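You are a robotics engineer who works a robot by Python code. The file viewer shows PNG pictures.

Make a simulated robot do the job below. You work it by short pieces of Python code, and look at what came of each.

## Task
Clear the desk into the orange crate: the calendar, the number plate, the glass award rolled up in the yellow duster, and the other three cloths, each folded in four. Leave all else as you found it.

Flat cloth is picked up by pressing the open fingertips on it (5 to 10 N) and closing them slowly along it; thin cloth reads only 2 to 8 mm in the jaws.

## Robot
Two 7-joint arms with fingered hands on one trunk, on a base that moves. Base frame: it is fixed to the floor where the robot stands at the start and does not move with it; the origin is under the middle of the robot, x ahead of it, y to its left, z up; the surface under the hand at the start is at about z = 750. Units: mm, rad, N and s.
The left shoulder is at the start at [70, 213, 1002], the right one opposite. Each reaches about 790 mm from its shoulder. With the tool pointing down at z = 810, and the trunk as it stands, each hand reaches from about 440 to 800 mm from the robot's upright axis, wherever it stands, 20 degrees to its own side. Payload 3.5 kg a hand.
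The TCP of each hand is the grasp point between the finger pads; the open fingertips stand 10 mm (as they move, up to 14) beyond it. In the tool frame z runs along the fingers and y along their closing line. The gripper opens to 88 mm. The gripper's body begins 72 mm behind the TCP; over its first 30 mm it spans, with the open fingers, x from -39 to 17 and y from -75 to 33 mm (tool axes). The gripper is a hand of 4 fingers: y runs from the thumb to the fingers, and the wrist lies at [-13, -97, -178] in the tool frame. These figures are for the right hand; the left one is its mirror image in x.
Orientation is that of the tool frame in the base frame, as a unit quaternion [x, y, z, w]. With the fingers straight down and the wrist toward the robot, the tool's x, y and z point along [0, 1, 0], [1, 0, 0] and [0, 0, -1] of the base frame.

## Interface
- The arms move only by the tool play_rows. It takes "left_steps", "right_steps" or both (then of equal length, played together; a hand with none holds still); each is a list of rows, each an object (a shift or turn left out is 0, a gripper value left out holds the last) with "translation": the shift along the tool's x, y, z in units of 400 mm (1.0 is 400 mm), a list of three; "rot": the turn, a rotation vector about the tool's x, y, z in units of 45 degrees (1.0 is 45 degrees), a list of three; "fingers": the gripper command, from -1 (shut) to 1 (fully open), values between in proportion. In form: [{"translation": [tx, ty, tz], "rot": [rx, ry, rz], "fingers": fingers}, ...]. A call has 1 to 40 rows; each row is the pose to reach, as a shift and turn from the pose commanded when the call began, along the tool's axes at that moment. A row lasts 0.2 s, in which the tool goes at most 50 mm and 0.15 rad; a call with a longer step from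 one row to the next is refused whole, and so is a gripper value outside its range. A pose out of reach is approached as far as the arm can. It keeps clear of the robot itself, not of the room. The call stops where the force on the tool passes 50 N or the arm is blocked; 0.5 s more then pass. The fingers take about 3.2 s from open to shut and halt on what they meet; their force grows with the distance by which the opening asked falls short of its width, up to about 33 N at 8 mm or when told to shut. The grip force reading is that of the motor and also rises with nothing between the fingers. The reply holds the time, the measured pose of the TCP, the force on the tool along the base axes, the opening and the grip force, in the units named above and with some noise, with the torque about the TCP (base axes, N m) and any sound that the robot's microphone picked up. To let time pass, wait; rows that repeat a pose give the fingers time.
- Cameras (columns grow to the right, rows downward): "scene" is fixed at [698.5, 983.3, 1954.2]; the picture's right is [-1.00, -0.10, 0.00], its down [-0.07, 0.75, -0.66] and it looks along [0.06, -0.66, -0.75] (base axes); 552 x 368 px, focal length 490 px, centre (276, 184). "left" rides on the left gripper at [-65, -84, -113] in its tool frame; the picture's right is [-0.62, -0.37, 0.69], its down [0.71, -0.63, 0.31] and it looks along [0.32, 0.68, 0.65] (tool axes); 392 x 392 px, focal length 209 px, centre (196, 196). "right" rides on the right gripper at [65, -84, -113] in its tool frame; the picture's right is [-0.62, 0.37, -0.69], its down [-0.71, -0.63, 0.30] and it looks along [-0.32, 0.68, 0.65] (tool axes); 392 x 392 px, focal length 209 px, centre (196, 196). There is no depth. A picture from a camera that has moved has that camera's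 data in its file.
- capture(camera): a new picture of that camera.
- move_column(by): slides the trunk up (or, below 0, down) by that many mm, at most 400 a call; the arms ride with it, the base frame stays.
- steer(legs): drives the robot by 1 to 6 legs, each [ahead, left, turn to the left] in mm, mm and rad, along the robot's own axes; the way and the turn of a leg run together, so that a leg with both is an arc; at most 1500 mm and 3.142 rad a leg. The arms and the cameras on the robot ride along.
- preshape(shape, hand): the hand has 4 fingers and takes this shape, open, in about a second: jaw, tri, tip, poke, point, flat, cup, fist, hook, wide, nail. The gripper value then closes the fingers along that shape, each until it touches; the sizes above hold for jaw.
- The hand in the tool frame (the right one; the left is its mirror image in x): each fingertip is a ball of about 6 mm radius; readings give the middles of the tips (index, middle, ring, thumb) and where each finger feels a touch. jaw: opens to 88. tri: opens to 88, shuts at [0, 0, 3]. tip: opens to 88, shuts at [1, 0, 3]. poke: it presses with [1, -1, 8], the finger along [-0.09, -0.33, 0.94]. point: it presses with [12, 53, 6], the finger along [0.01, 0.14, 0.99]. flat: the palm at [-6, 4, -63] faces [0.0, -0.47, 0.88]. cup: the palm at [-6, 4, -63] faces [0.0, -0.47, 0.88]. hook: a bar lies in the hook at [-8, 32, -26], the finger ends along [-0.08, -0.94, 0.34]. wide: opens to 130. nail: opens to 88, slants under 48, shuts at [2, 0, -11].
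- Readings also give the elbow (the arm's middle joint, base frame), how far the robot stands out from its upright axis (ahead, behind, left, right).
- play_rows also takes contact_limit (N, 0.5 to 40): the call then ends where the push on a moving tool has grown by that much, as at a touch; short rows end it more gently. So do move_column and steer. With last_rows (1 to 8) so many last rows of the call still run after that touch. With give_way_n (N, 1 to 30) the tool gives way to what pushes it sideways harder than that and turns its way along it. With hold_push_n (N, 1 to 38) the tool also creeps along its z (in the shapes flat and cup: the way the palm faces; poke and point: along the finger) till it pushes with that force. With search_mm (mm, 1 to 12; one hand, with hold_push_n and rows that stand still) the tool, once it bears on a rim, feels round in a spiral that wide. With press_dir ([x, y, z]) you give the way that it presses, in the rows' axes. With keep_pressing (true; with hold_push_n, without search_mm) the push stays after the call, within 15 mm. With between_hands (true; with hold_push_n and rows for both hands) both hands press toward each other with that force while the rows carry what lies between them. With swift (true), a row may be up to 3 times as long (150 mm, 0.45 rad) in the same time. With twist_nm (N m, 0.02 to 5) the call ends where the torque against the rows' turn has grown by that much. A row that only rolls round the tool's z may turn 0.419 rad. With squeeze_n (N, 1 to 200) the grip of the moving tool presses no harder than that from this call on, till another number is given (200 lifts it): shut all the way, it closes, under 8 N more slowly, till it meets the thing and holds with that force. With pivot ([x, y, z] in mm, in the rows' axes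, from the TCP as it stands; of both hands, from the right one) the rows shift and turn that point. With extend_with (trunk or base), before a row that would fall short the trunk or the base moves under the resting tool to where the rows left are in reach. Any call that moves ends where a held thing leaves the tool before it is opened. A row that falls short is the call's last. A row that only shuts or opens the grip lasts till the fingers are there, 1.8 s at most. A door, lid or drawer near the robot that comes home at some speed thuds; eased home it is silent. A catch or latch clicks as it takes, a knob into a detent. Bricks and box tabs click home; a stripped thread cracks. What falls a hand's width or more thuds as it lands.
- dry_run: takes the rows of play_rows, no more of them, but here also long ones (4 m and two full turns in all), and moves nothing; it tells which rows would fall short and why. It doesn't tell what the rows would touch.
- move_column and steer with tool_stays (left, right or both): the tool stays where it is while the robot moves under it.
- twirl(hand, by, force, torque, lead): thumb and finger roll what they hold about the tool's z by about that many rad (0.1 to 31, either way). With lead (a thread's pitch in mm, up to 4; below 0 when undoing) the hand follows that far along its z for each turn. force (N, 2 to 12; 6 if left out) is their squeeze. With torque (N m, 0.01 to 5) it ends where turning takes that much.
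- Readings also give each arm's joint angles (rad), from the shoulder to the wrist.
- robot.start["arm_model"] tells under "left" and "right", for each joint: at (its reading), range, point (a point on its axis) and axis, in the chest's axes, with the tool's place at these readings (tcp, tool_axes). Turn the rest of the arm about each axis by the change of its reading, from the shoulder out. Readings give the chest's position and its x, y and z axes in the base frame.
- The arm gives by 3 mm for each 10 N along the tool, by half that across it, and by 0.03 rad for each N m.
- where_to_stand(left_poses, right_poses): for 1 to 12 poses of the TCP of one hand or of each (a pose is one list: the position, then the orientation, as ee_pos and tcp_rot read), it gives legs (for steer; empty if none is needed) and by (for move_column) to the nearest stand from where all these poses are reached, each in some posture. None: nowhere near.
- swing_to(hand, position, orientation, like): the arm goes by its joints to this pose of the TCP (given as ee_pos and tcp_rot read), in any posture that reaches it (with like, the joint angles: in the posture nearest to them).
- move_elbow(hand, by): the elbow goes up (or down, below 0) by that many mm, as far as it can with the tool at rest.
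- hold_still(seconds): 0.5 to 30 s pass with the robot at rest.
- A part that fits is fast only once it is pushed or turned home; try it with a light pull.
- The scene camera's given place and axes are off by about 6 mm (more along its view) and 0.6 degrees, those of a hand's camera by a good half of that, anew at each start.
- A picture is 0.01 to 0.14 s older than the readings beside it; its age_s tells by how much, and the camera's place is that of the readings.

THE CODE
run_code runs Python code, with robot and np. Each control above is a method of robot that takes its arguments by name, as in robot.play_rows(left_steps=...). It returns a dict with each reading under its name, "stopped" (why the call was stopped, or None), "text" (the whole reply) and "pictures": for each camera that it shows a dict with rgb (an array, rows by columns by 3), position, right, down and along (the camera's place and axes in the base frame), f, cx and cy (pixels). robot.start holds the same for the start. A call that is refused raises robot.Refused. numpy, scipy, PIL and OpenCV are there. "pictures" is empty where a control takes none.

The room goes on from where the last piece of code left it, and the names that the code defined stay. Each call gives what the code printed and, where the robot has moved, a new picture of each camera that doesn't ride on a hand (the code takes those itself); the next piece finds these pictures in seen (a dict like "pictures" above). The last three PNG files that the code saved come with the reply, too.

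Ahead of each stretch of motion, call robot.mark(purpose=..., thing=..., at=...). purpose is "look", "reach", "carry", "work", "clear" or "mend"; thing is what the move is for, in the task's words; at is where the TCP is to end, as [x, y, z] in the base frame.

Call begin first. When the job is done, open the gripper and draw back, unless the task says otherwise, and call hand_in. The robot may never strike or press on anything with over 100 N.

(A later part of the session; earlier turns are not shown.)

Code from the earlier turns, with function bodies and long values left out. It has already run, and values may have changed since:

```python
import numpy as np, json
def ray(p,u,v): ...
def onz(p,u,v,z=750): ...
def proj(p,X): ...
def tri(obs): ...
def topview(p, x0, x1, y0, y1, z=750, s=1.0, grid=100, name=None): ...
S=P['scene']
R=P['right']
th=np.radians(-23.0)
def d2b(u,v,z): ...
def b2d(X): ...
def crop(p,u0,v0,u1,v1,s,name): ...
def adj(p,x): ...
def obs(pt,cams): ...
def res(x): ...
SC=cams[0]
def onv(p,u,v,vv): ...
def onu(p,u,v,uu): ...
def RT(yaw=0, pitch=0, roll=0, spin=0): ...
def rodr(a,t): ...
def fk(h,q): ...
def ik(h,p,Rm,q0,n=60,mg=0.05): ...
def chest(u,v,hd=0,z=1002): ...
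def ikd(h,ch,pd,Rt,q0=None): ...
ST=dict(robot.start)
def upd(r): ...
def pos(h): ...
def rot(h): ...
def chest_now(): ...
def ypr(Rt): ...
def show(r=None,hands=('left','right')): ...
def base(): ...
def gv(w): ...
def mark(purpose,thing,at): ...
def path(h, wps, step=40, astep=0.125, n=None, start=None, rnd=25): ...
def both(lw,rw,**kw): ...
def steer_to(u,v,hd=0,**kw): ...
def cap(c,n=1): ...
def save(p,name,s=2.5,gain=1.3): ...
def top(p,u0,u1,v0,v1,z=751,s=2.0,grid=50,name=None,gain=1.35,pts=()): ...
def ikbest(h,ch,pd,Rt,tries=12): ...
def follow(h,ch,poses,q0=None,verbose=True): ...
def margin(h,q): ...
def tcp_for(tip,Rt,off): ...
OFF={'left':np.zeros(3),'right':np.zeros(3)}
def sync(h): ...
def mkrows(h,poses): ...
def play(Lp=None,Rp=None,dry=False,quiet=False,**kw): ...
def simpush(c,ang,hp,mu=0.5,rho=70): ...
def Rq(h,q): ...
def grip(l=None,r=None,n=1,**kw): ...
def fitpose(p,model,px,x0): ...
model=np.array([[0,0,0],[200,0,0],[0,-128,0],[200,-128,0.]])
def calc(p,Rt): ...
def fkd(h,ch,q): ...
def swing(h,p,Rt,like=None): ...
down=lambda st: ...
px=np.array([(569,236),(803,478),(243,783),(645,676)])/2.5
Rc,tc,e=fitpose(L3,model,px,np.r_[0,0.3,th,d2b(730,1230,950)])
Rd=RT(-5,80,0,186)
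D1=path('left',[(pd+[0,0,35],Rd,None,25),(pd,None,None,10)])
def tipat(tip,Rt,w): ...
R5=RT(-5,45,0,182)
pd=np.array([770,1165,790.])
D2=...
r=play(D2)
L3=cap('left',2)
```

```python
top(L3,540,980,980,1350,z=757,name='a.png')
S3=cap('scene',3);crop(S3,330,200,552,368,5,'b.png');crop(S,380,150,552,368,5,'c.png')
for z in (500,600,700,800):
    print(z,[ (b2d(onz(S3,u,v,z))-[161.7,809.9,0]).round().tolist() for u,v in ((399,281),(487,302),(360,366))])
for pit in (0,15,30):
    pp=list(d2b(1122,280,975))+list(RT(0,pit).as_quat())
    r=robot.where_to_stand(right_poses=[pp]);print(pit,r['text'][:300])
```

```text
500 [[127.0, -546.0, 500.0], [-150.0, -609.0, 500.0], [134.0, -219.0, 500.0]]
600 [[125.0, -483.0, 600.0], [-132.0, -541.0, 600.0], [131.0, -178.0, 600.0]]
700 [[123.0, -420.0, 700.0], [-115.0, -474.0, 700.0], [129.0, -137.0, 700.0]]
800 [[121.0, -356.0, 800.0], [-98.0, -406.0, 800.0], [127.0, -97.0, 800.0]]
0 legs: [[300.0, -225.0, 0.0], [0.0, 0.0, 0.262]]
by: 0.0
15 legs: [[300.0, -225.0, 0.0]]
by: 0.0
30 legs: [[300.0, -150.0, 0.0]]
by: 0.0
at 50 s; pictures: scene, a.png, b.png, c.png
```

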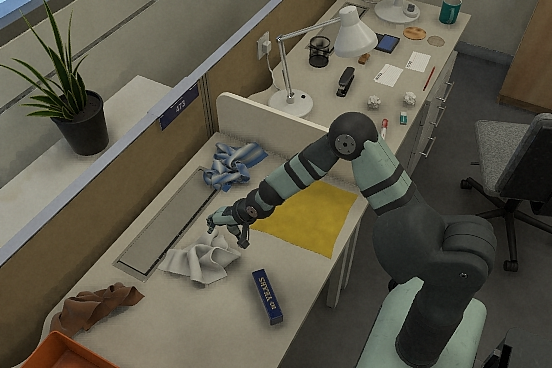

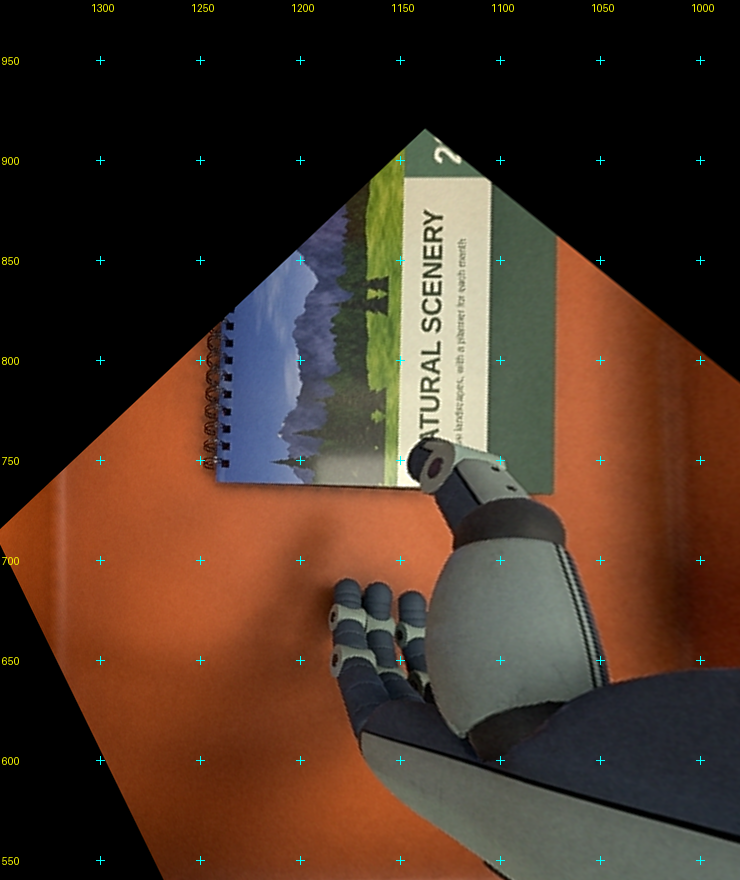

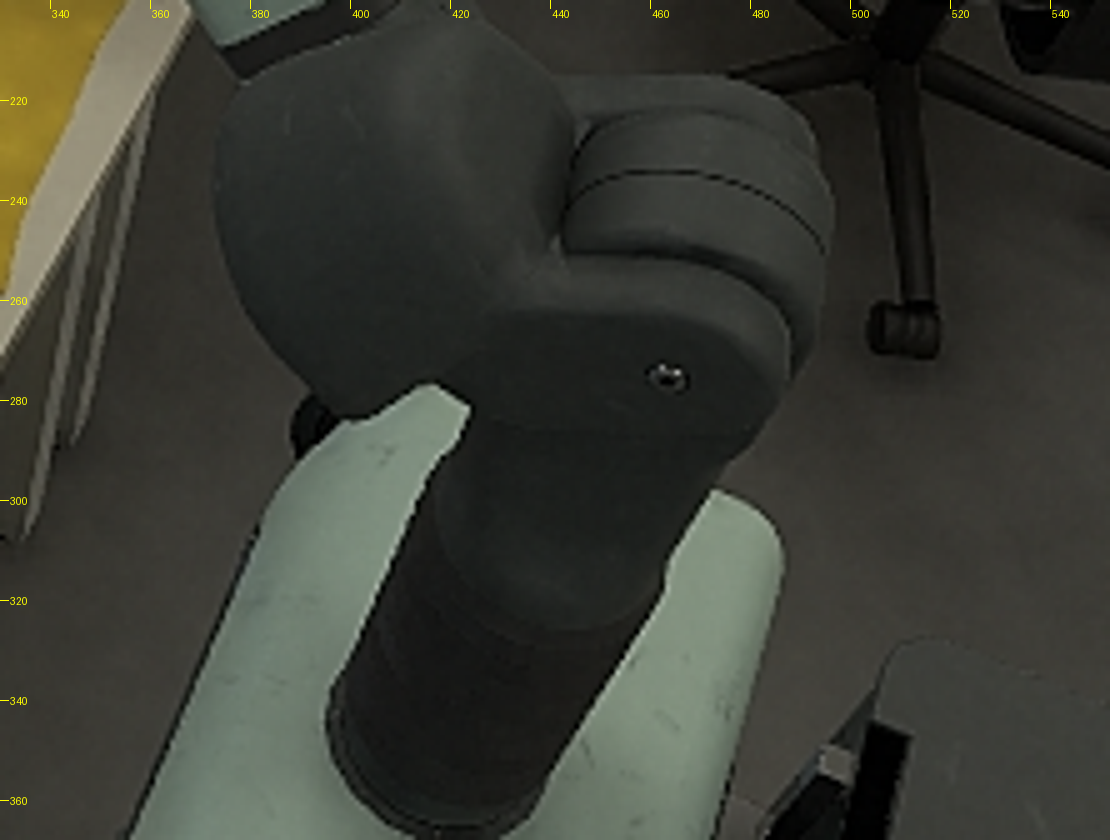

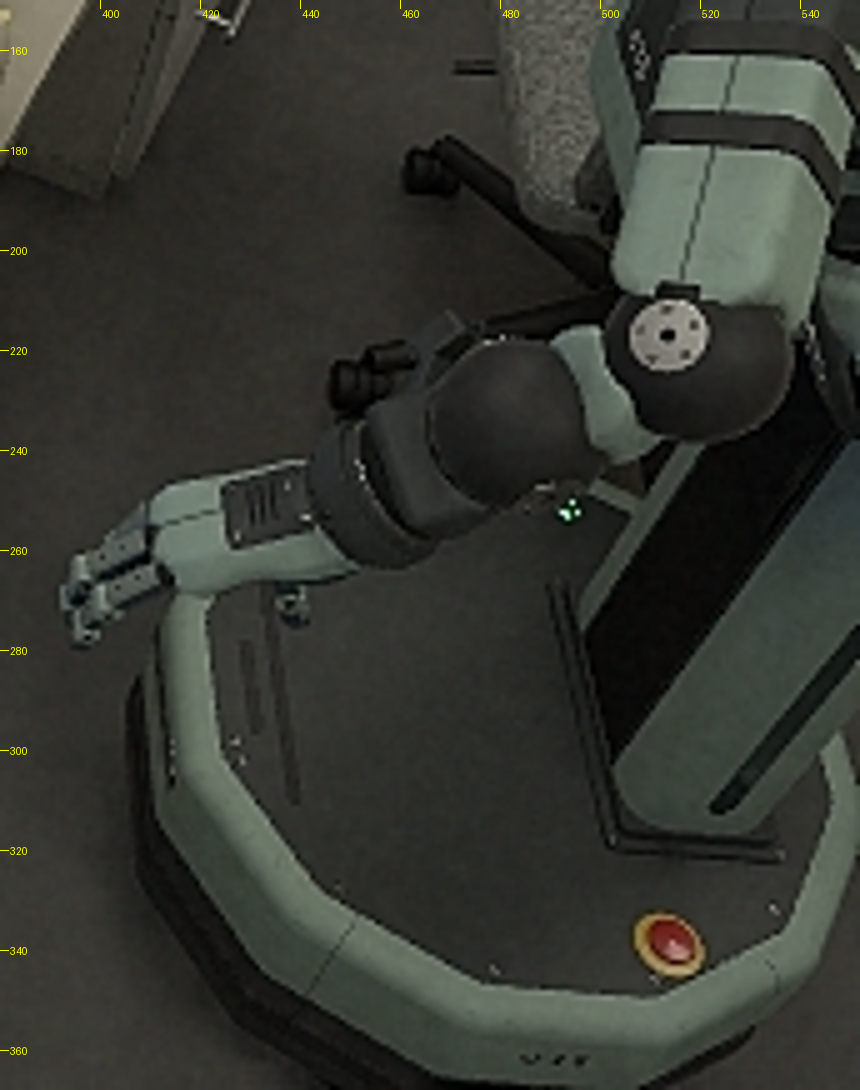

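```python
ch=chest_now()
up=path('left',[((700,1165,900),None,gv(70))])
q1,_=follow('left',ch,up)
pl=np.array([640,1040,1000.])
q2,e,a=ikd('left',ch,pl,RT(-10),[2.4,0.2,-0.4,1.9,-0.4,0.1,0.1]);print(q2,e,a)
tr=[fkd('left',ch,q1+(q2-q1)*t) for t in np.linspace(0,1,6)]
print(np.array([t[0] for t in tr]))
wp=[((700,1165,900),None,gv(70))]+[((np.array([700,1165,900.])*(1-k/5)+pl*k/5+[0,0,30*np.sin(k/5*np.pi)]),tr[k][1]) for k in range(1,6)]
Lp=path('left',wp,astep=0.135)
Rp=path('right',[((800,570,1065),RT(0,5))],n=len(Lp)//2)
follow('left',ch,Lp)
play(Lp,Rp,dry=True)
```

```text
worst 0.3 [1.8, 0.93, 1.34, 1.5, 1.42, -0.06, 2.02] elbow [ 424.  1242.6 1168.4]
[ 2.8 -0.1 -0.4  2.2 -0.5  0.  -0.2] 0.027085137795875108 0.0049097636931931
[[ 700.  1165.3  900. ]
 [ 744.2 1048.6  910.8]
 [ 732.2  972.5  911.8]
 [ 697.7  958.9  913.4]
 [ 665.5  992.8  938.5]
 [ 640.  1040.  1000. ]]
  worst 0.4 [2.13, 1.03, 1.33, 2.12, 1.23, 0.15, -0.66] elbow [ 381.4 1261.8 1216. ]
dry 29 left hand would fall short: row 28, 29 (row 28: joint 5, 7 at its end (1 is at the shoulder); short by 4.0 mm and 2.635 rad; another posture of the arm reaches the last pose; with extend_with the robot looks for a place from which the rows are in reach)
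left fingertips at the last pose, as now bent (base frame): [[1019.0, 684.0, 995.0], [1027.0, 696.0, 997.0], [1034.0, 708.0, 1000.0], [968.0, 723.0, 996.0]]
right fingertips at the last pose, as now bent (base frame): [[1005.0, 197.0, 1066.0], [1001.0, 184.0, 1066.0], [996.0, 170.0, 1069.0], [912.0, 231.0, 1059.0]]
at 50 s; pictures: scene
```

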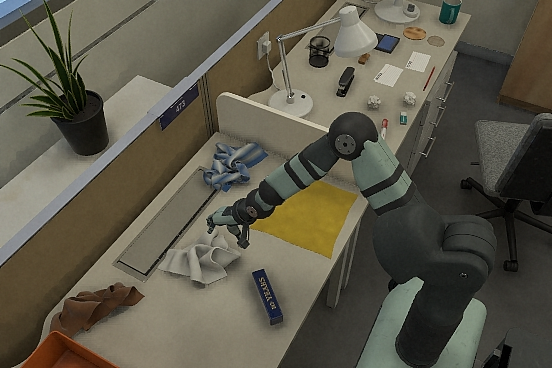

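```python
def mkrows(h,poses):
    p0=np.array(ST[h+'_ee_pos'])+OFF[h];r0=rot(h);rows=[];prev=np.zeros(3)
    for p,Rt,g in poses:
        rv=(r0.inv()*Rt).as_rotvec();a=np.linalg.norm(rv)
        if a>1e-6:
            alt=rv*(a-2*np.pi)/a
            if np.linalg.norm(alt-prev)<np.linalg.norm(rv-prev): rv=alt
        prev=rv
        row={'translation':(r0.inv().apply(d2b(*p)-p0)/400).tolist(),'rot':(rv/(np.pi/4)).tolist()}
        if g is not None: row['fingers']=float(g)
        rows.append(row)
    return rows
def okay(Lp=None,Rp=None):
    return 'every row is in reach' in play(Lp,Rp,dry=True)['text']
if okay(Lp,Rp):
    mark('clear','the calendar',pl)
    r=play(Lp,Rp)
    L4=cap('left',2);save(L4,'left.png');R4=cap('right',2);save(R4,'right.png')
```

```text
dry 29 every row is in reach
left fingertips at the last pose, as now bent (base frame): [[1019.0, 684.0, 995.0], [1027.0, 696.0, 997.0], [1034.0, 708.0, 1000.0], [968.0, 723.0, 996.0]]
right fingertips at the last pose, as now bent (base frame): [[1005.0, 197.0, 1066.0], [1001.0, 184.0, 1066.0], [996.0, 170.0, 1069.0], [912.0, 231.0, 1059.0]]
stopped: None | t 56.7 | ["left joints allow a turn about the tool's z of: [3.665, -2.443]", "right joints allow a turn about the tool's z of: [1.745, -1.396]"]
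left pos [ 640.1 1038.5  999.3] ypr [-9.8  0.   0.3] F [-0.5 -0.2 -0.1] w 71.8 g 0.0 q [2.4, 0.96, 0.97, 2.15, 1.04, 0.1, -0.6] elb [ 366.4 1250.6 1256.9]
right pos [ 799.3  569.5 1064.3] ypr [0.2 4.8 0.2] F [0.2 0.1 0.1] w 87.2 g 0.1 q [2.54, 0.26, 0.21, 1.5, 0.27, -0.3, -0.28] elb [ 414.6  528.  1349. ]
at 57 s; pictures: scene, left.png, right.png
```

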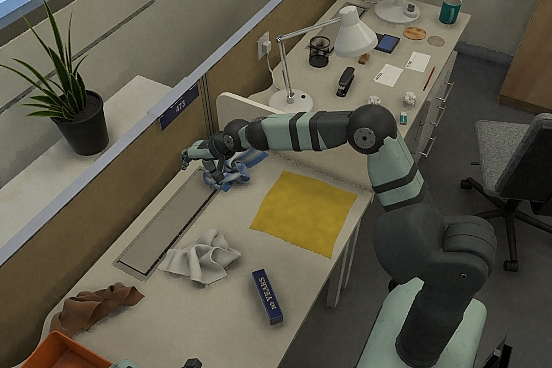

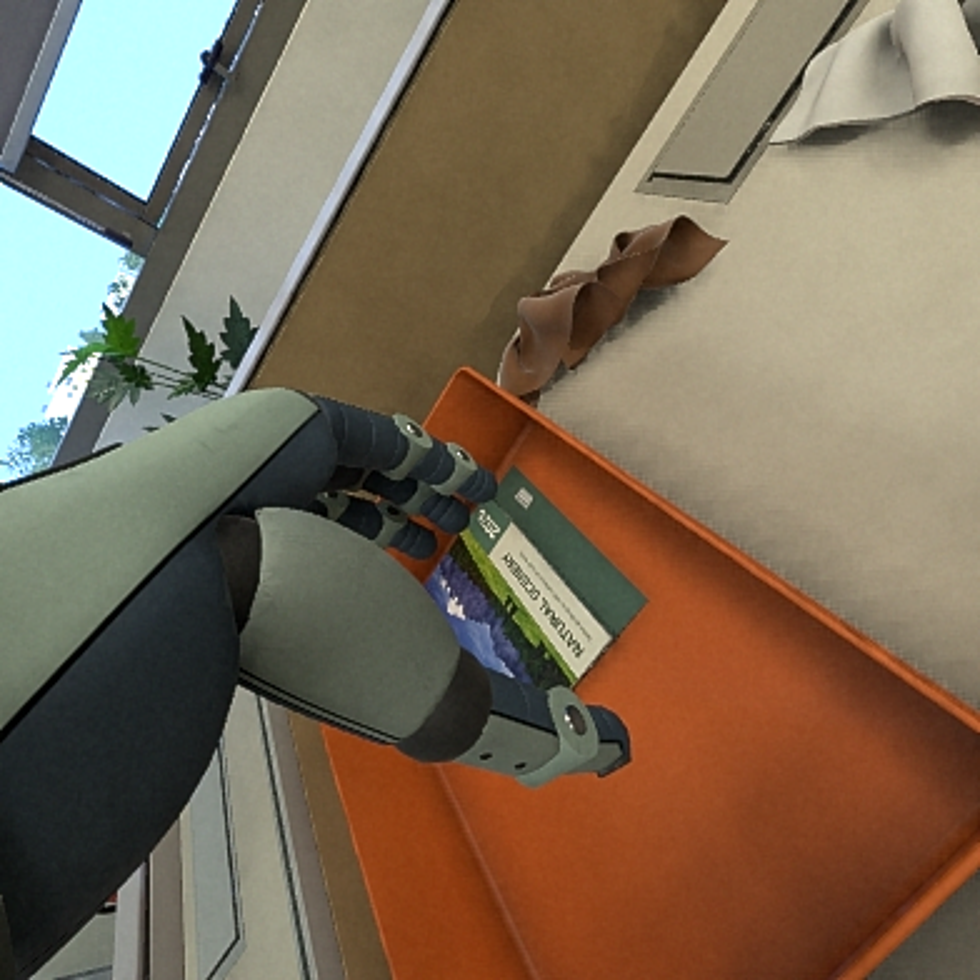

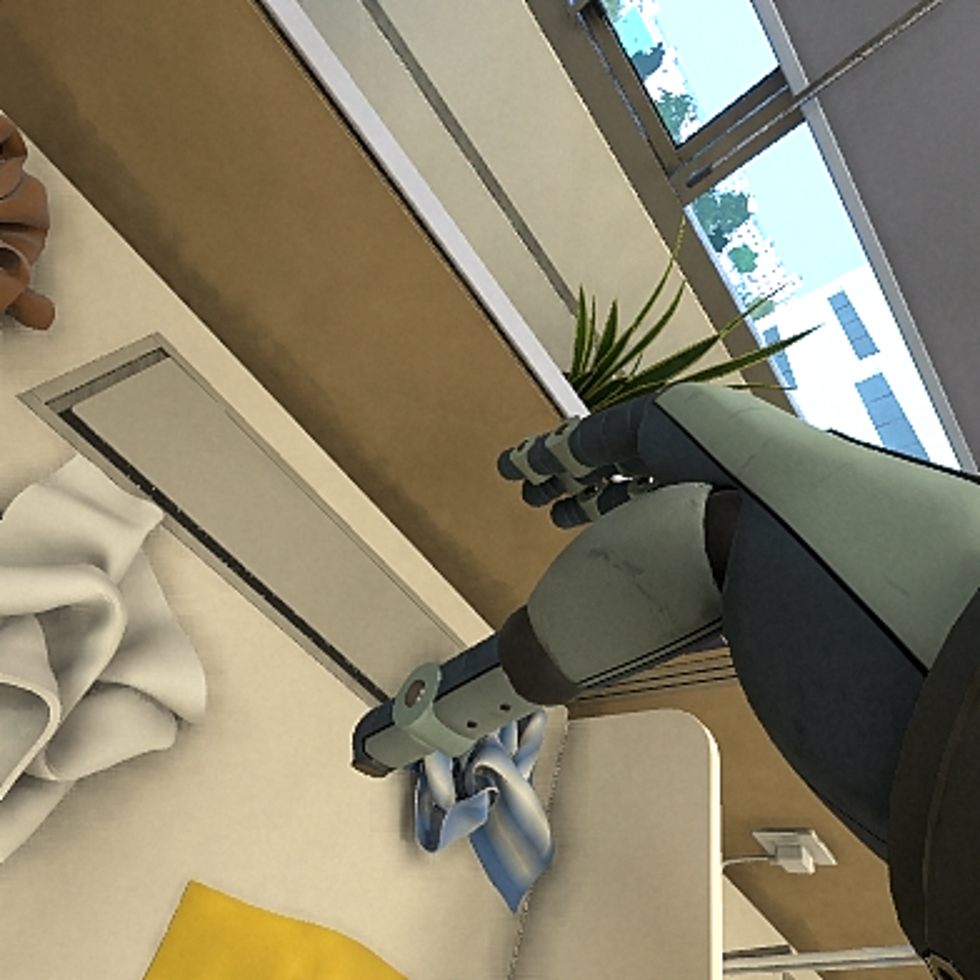

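```python
mark('reach','the number plate',(1037,280,1064))
r=steer_to(400,520,0)
R5p=cap('right',3);save(R5p,'right.png');L5=cap('left',3);save(L5,'left.png')
S5=cap('scene',3)
```

```text
stopped: None | t 59.7 | []
left pos [885.3 751.6 999.2] ypr [-9.6 -0.   0.2] F [-0.3 -0.2 -0.3] w 71.8 g 0.1 q [2.4, 0.96, 0.97, 2.15, 1.05, 0.1, -0.59] elb [ 612.1  963.8 1257. ]
right pos [1044.9  282.7 1064.5] ypr [0.2 4.8 0.2] F [0.5 0.1 0.1] w 87.2 g 0.1 q [2.54, 0.26, 0.21, 1.5, 0.27, -0.3, -0.28] elb [ 659.9  242.1 1349. ]
chest [ 407.2  523.3 1128. ] hd 0.2 [578.1, 318.8, -0.397] [-691.0, 149.0]
at 60 s; pictures: scene, right.png, left.png
```

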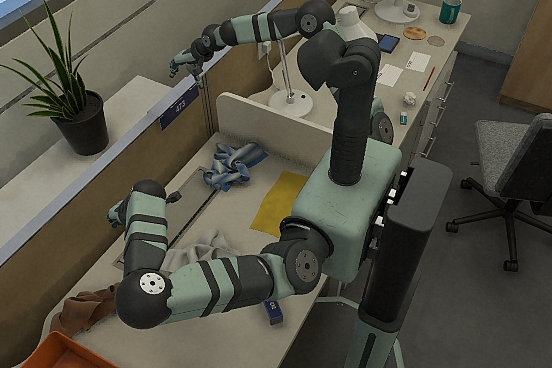

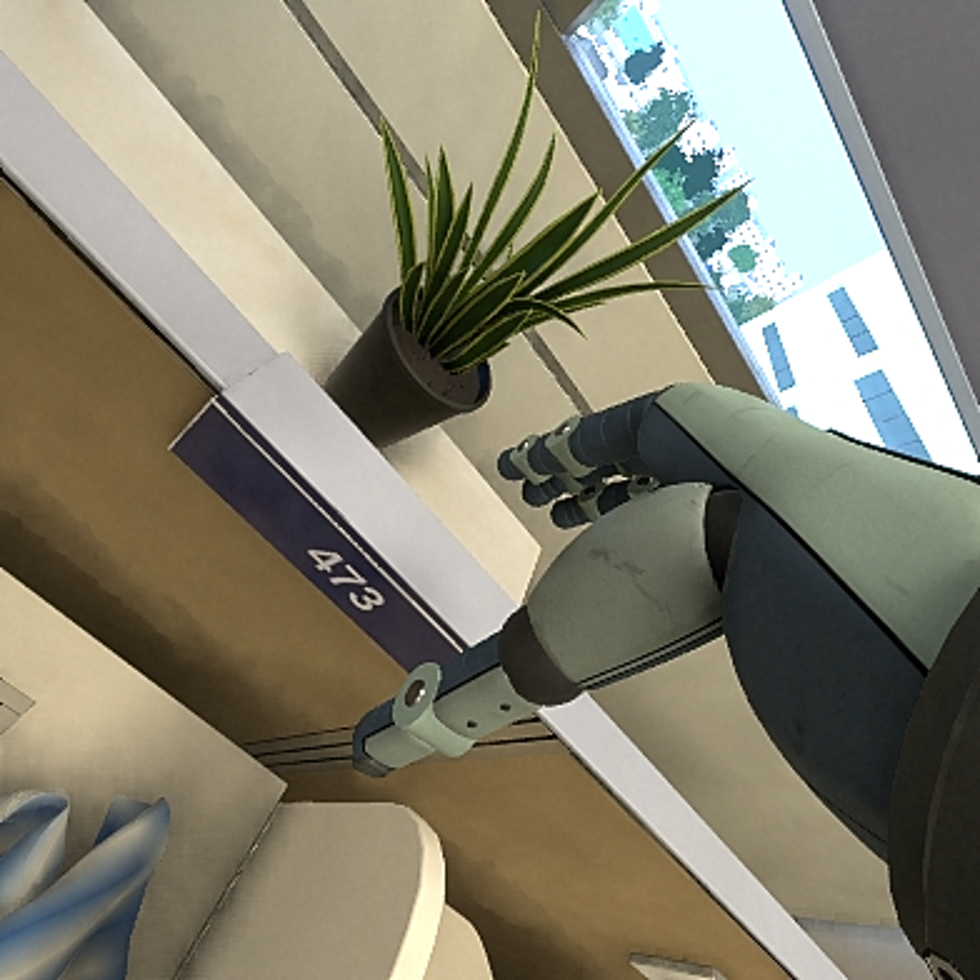

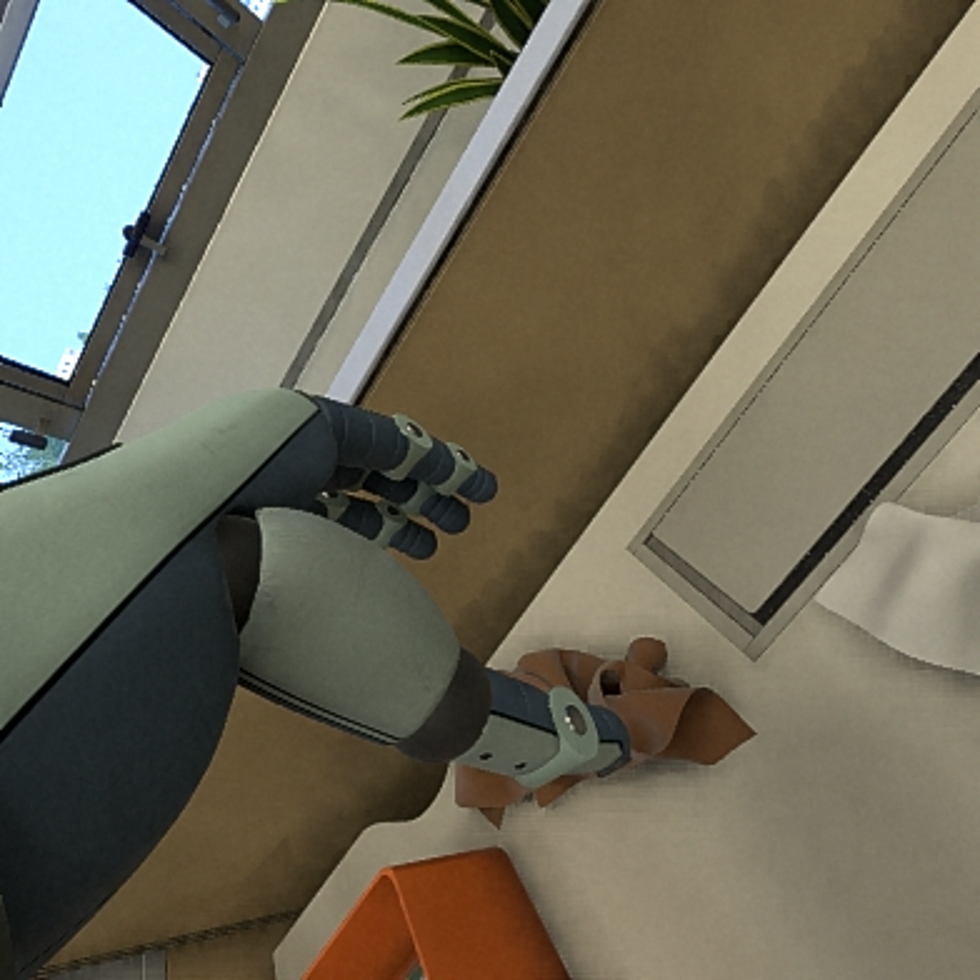

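```python
crop(R5p,55,125,225,295,6,'a.png')
for n,o in [('BL',[(R5p,170/2.5,449/2.5),(SC,162.2,131),(R,256,89)]),('TL plate',[(R5p,214/2.5,397/2.5),(SC,159.3,118.7),(R,271.5,77)]),('top back L',[(R5p,288/2.5,353/2.5),(SC,147.3,112.5)]),('top front L',[(R5p,222/2.5,392/2.5),(SC,157.5,116.8)])]:
    X,e=tri(o);print(n,b2d(X),e)
top(R5p,1020,1220,140,440,z=975,s=3,name='b.png')
```

```text
BL [1099.9  375.5  913.4] [array([-0.5,  2.9]), array([-1. , -0.5]), array([-0.2, -0.5])]
TL plate [1100.   376.3  964.5] [array([-1.7,  4.1]), array([-1.2, -0.6]), array([ 0.2, -0.5])]
top back L [1142.6  375.4  972.5] [array([-2.8,  2. ]), array([-0.9, -1.1])]
top front L [1101.9  377.2  971.7] [array([-1.6,  1.5]), array([-0.6, -0.5])]
at 60 s; pictures: a.png, b.png
```

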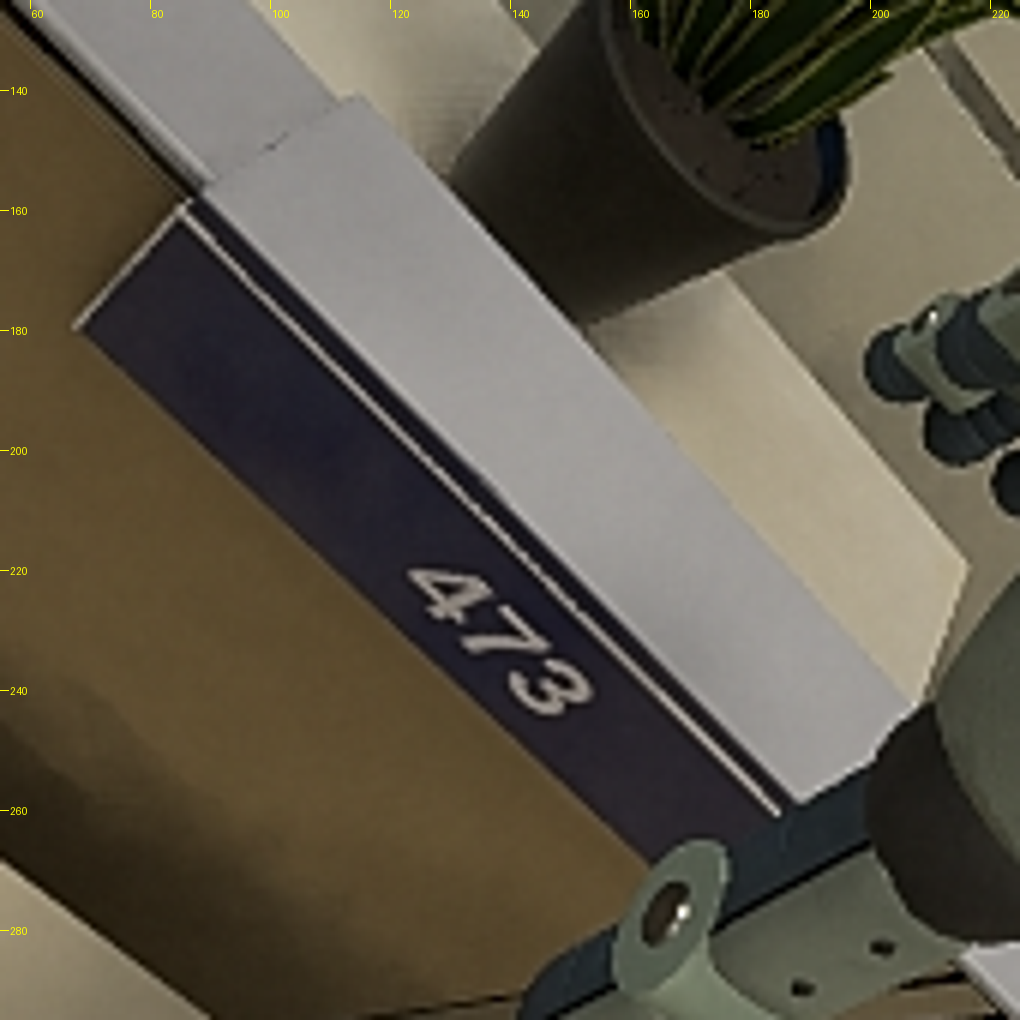

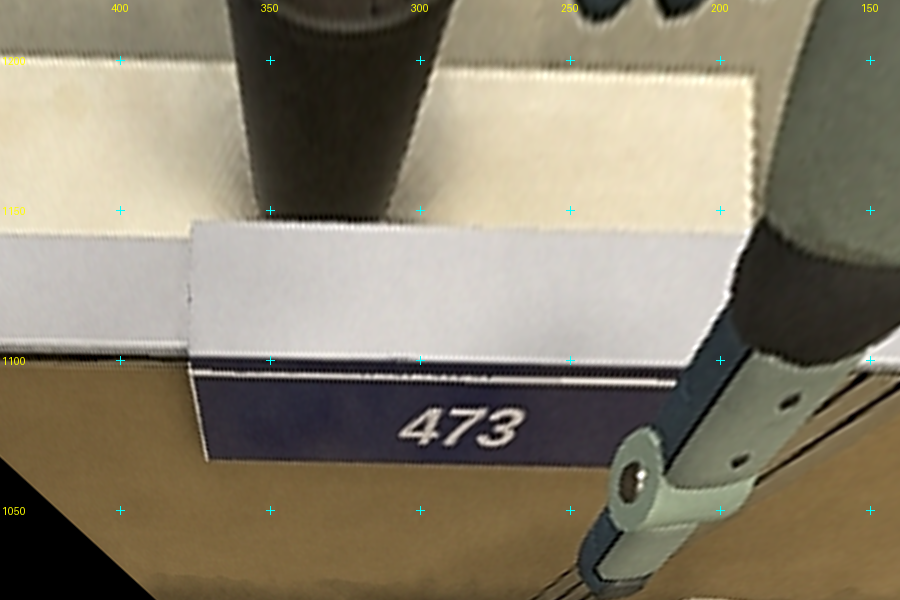

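```python
t=np.array([1120,283,961.]);Rt=RT(-1,0)
Rp=path('right',[((1118,283,1010),Rt,gv(76)),(t,None,None,15)])
if okay(None,Rp):
    mark('reach','the number plate',t)
    r=play(Rp=Rp);save(cap('right'),'a.png')
    if not r['stopped'] and np.linalg.norm(ST['right_force'])<3:
        r=grip(r=-1,n=2,squeeze_n=12)
    save(cap('right'),'right.png')
```

```text
dry 8 every row is in reach
right fingertips at the last pose, as now bent (base frame): [[1188.0, -192.0, 958.0], [1184.0, -205.0, 958.0], [1179.0, -219.0, 961.0], [1095.0, -156.0, 960.0]]
stopped: None | t 61.7 | ["right joints allow a turn about the tool's z of: [0.873, -0.698]"]
right pos [1120.4  283.1  961.5] ypr [-1.1  0.2 -0.1] F [0.3 0.1 0.2] w 74.6 g 0.0 q [2.08, 0.16, 0.21, 0.98, 0.22, -0.44, -0.26] elb [ 743.7  270.  1245.1]
stopped: None | t 63.9 | ["right joints allow a turn about the tool's z of: [0.873, -0.698]"]
right pos [1120.7  283.3  961.5] ypr [-1.   0.2 -0.1] F [ 1.7 -0.   0.5] w 38.9 g 12.6 q [2.08, 0.16, 0.21, 0.98, 0.22, -0.44, -0.27] elb [ 743.7  270.  1245.1]
[[4.8, 24.9, 2.8], [-9.2, 24.9, 3.1], [-22.8, 24.7, -0.4], [0.1, -27.5, 2.7]] [[3.9, 20.2, 2.9], [-8.6, 20.9, 3.2], [-23.4, 21.3, -0.6], [0.6, -23.7, 3.1]] [0.02, 0.05, 0.06]
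at 64 s; pictures: scene, a.png, right.png
```

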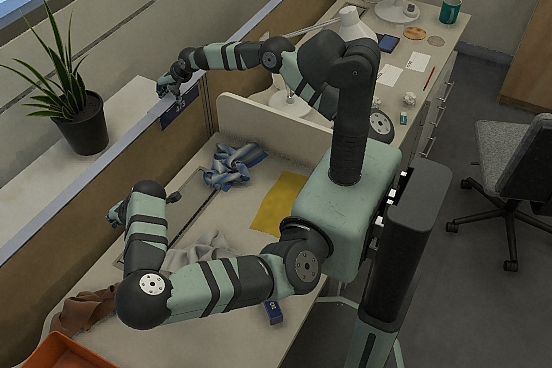

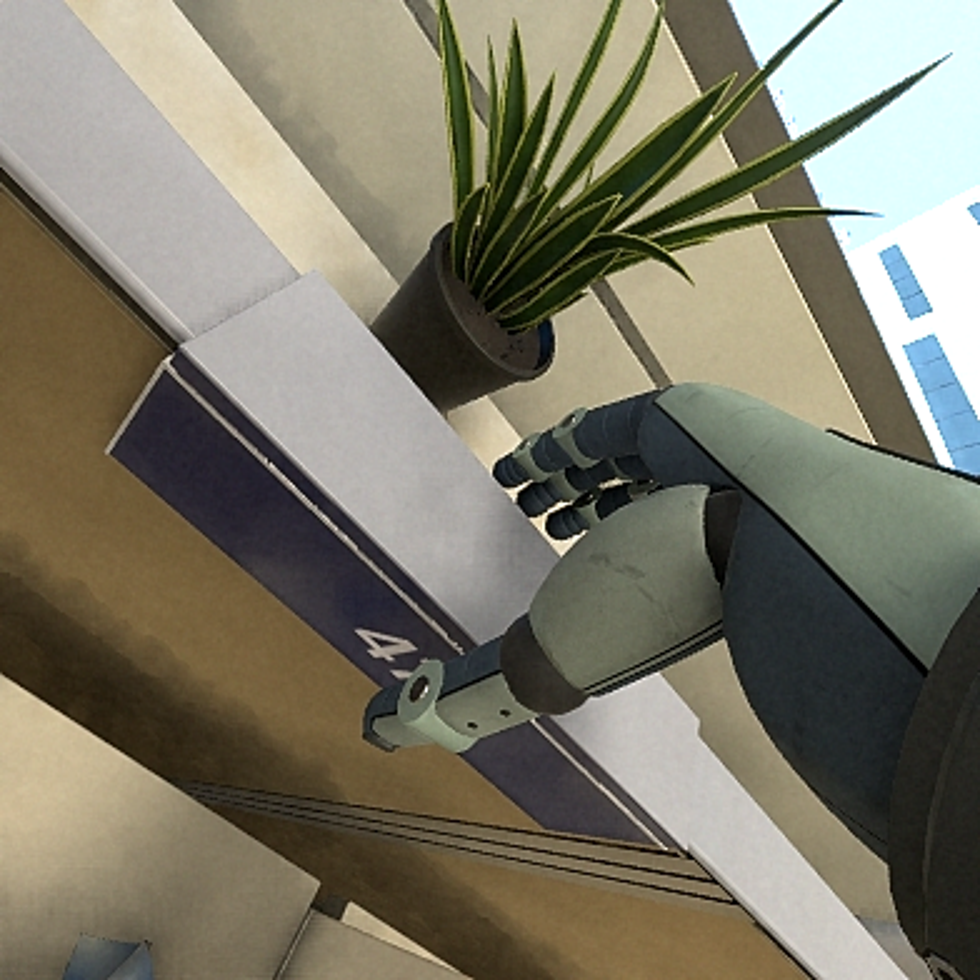

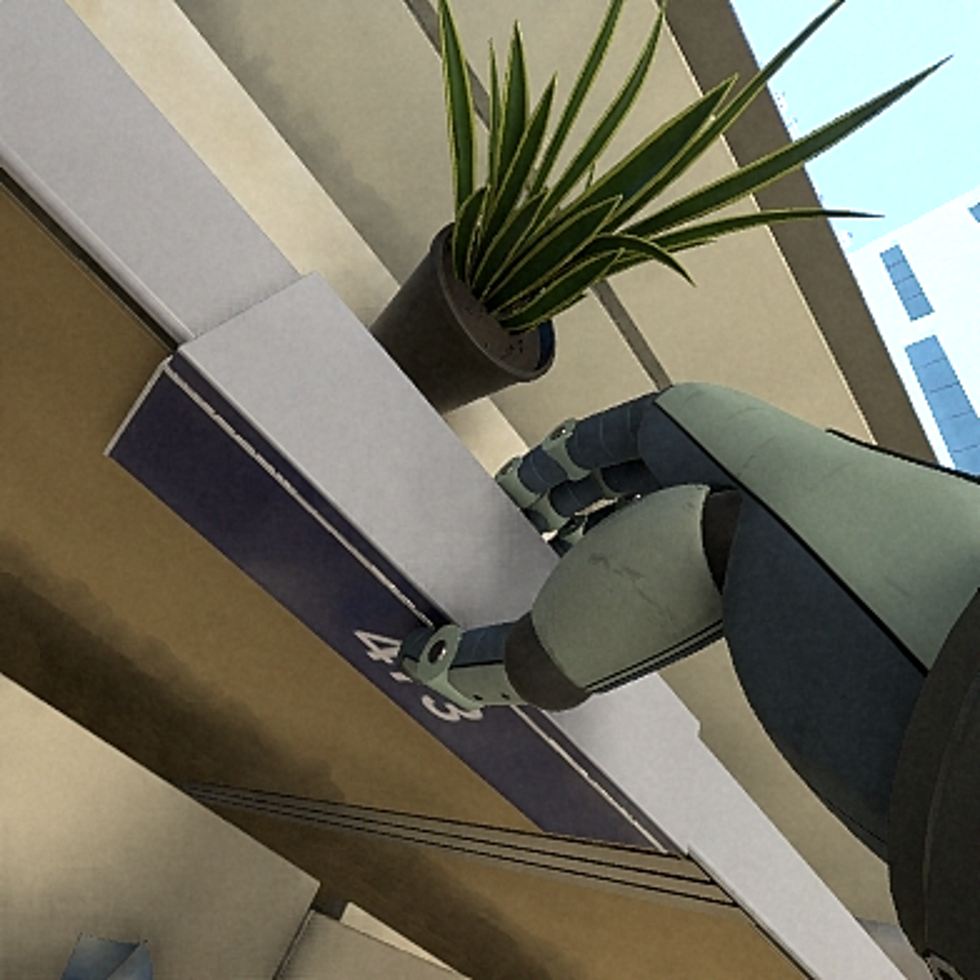

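```python
p0=pos('right')
mark('carry','the number plate',p0+[0,0,85])
r=play(Rp=[(p0+[0,0,z],Rt,None) for z in (5,12,20,30)],contact_limit=10)
print(r.get('right_touch'))
Rx=cap('right');save(Rx,'right.png')
```

```text
stopped: None | t 65.6 | ["right joints allow a turn about the tool's z of: [0.873, -0.698]"]
right pos [1120.   283.7  990.9] ypr [-0.9 -0.2  0.1] F [ 0.3  0.3 -0.7] w 38.4 g 11.9 q [2.12, 0.16, 0.2, 0.96, 0.23, -0.51, -0.27] elb [ 738.6  271.1 1256.9]
[[4.9, 21.2, 3.0], [-9.2, 21.1, 3.7], [-23.0, 19.9, 0.7], [0.8, -24.2, 3.0]]
at 66 s; pictures: scene, right.png
```

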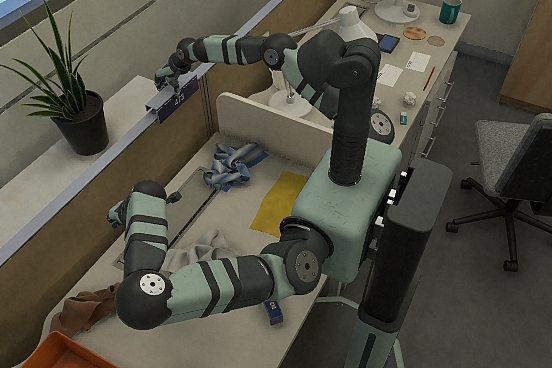

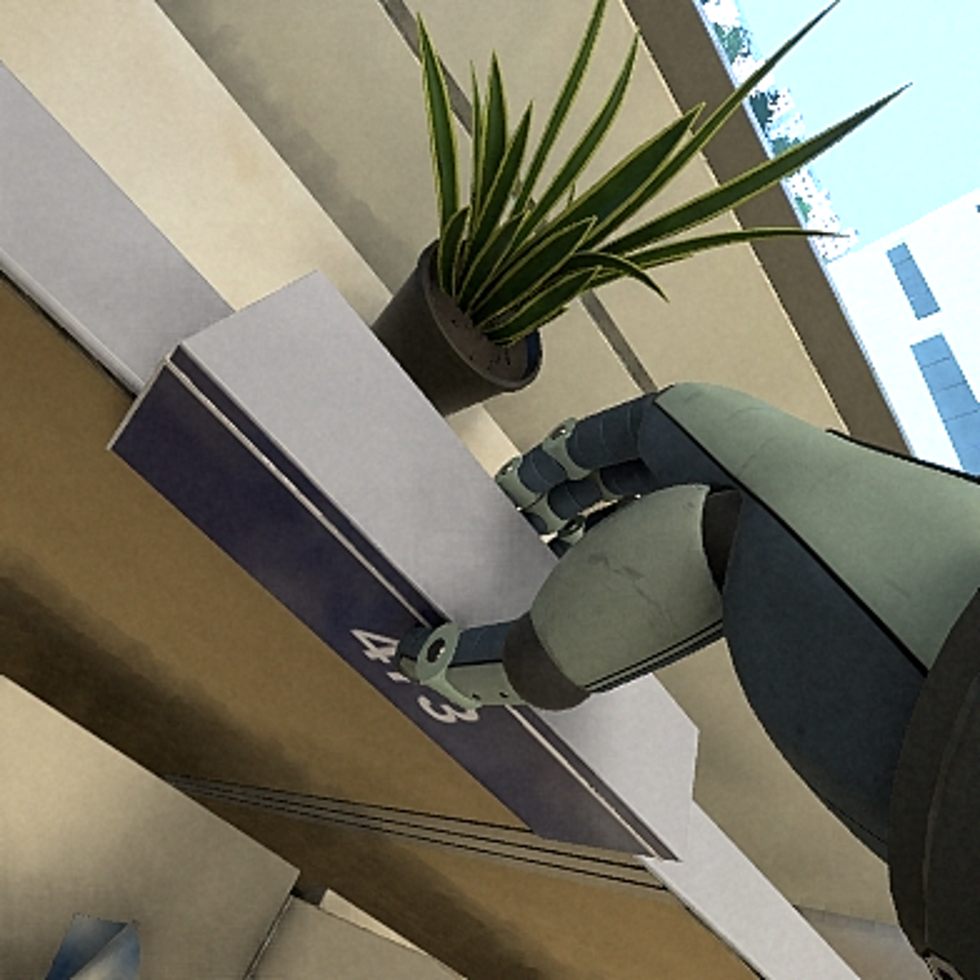

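```python
def rel(f,l,z):
    c,A=chest_now();x=c+A[:,0]*f+A[:,1]*l;x[2]=z;return b2d(x)
ch2=chest(380,1000,10,1128)
q,e,a=ikd('right',ch2,(893,1160,812),RT(0),None);print(np.round(q,2).tolist(),e,a)
q,e,a=ikd('right',ch2,(893,1160,980),RT(0),None);print(np.round(q,2).tolist(),e,a)
p0=pos('right')
Rp=path('right',[(p0+[0,0,58],None,None,18),(p0+[-70,10,70],None),(rel(533,40,985),RT(-6))],rnd=15)
Lp=path('left',[(rel(400,350,1040),RT(0))],n=len(Rp)*2//3)
if okay(Lp,Rp):
    mark('carry','the number plate',rel(533,40,985))
    r=play(Lp,Rp)
    Rx=cap('right');save(Rx,'right.png');Lx=cap('left');save(Lx,'left.png')
```

```text
[1.82, -0.35, 0.84, 1.26, 1.01, 0.17, 0.28] 0.013609848167976312 0.0035557754463673035
[2.35, -0.35, 0.82, 1.42, 0.89, -0.27, 0.36] 0.12679154656548108 0.017083311284829816
dry 15 every row is in reach
left fingertips at the last pose, as now bent (base frame): [[1120.0, 469.0, 1036.0], [1125.0, 482.0, 1037.0], [1131.0, 495.0, 1040.0], [1046.0, 507.0, 1037.0]]
right fingertips at the last pose, as now bent (base frame): [[1111.0, 145.0, 982.0], [1104.0, 133.0, 981.0], [1097.0, 120.0, 985.0], [1063.0, 167.0, 982.0]]
stopped: None | t 69.8 | ["left joints allow a turn about the tool's z of: [3.491, -4.014]", "right joints allow a turn about the tool's z of: [0.0, -2.618]"]
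left pos [ 806.7  874.6 1039. ] ypr [-0.1 -0.1 -0.1] F [-0.5 -0.3 -0.3] w 71.8 g 0.1 q [2.78, 1.41, 0.96, 2.26, 1.48, -0.03, -0.76] elb [ 511.3 1024.3 1187.1]
right pos [940.9 565.  985.3] ypr [-5.9 -0.1  0.1] F [ 0.   0.2 -0.4] w 38.9 g 12.3 q [2.42, -0.25, 0.77, 1.58, 0.78, -0.21, 0.33] elb [ 674.7  403.6 1325.9]
at 70 s; pictures: scene, right.png, left.png
```

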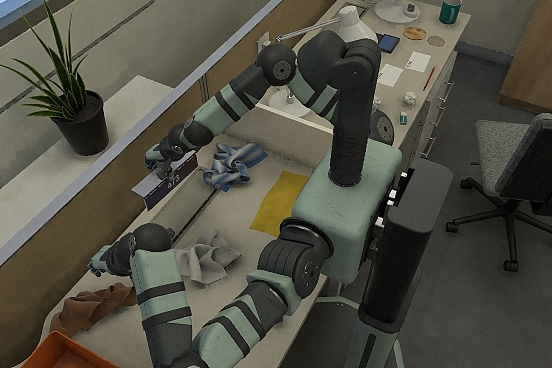

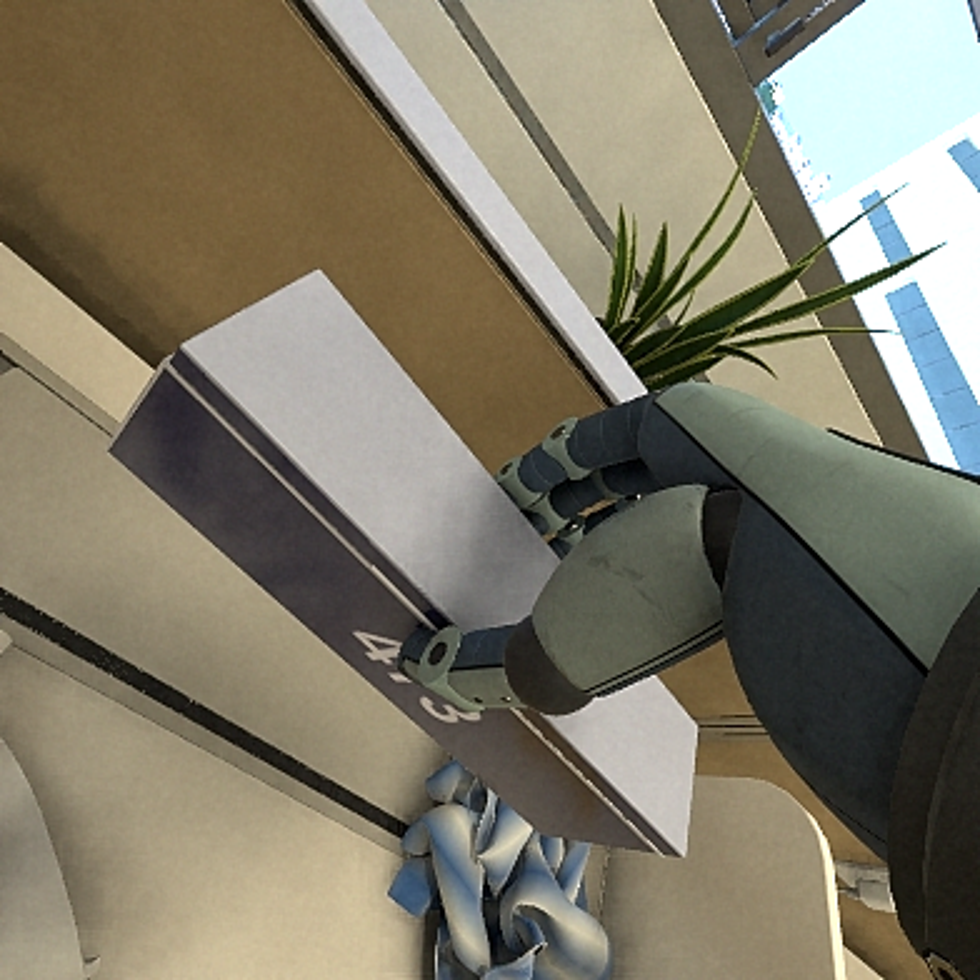

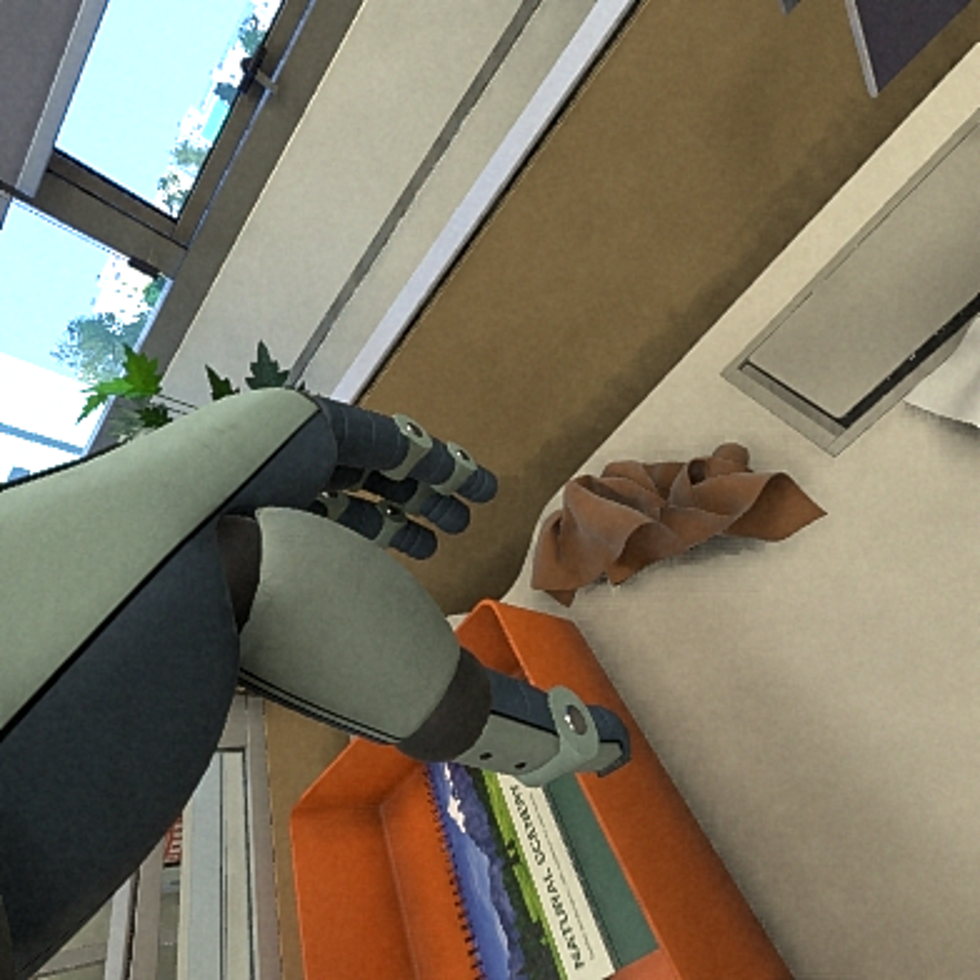

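```python
mark('carry','the number plate',(898,1132,985))
r=steer_to(380,1000,10)
Rx=cap('right',2);save(Rx,'right.png');Lx=cap('left');save(Lx,'left.png')
top(Rx,700,1050,950,1380,z=863,name='a.png')
```

```text
stopped: None | t 74.5 | []
left pos [ 719.6 1423.8 1039.2] ypr [ 9.2  0.  -0.2] F [ 0.  -0.3 -0.3] w 71.8 g 0.1 q [2.78, 1.42, 0.96, 2.26, 1.48, -0.03, -0.76] elb [ 404.3 1522.9 1186.9]
right pos [ 901.9 1138.9  985.1] ypr [ 3.4 -0.   0.2] F [ 0.1  0.3 -0.4] w 38.4 g 11.7 q [2.33, -0.18, 0.9, 1.55, 0.94, -0.14, 0.24] elb [ 686.6  921.5 1313.1]
chest [ 380.6 1014.  1128. ] hd 9.4 [739.4, 784.7, -0.232] [-691.0, 149.0]
at 74 s; pictures: scene, right.png, left.png, a.png
```

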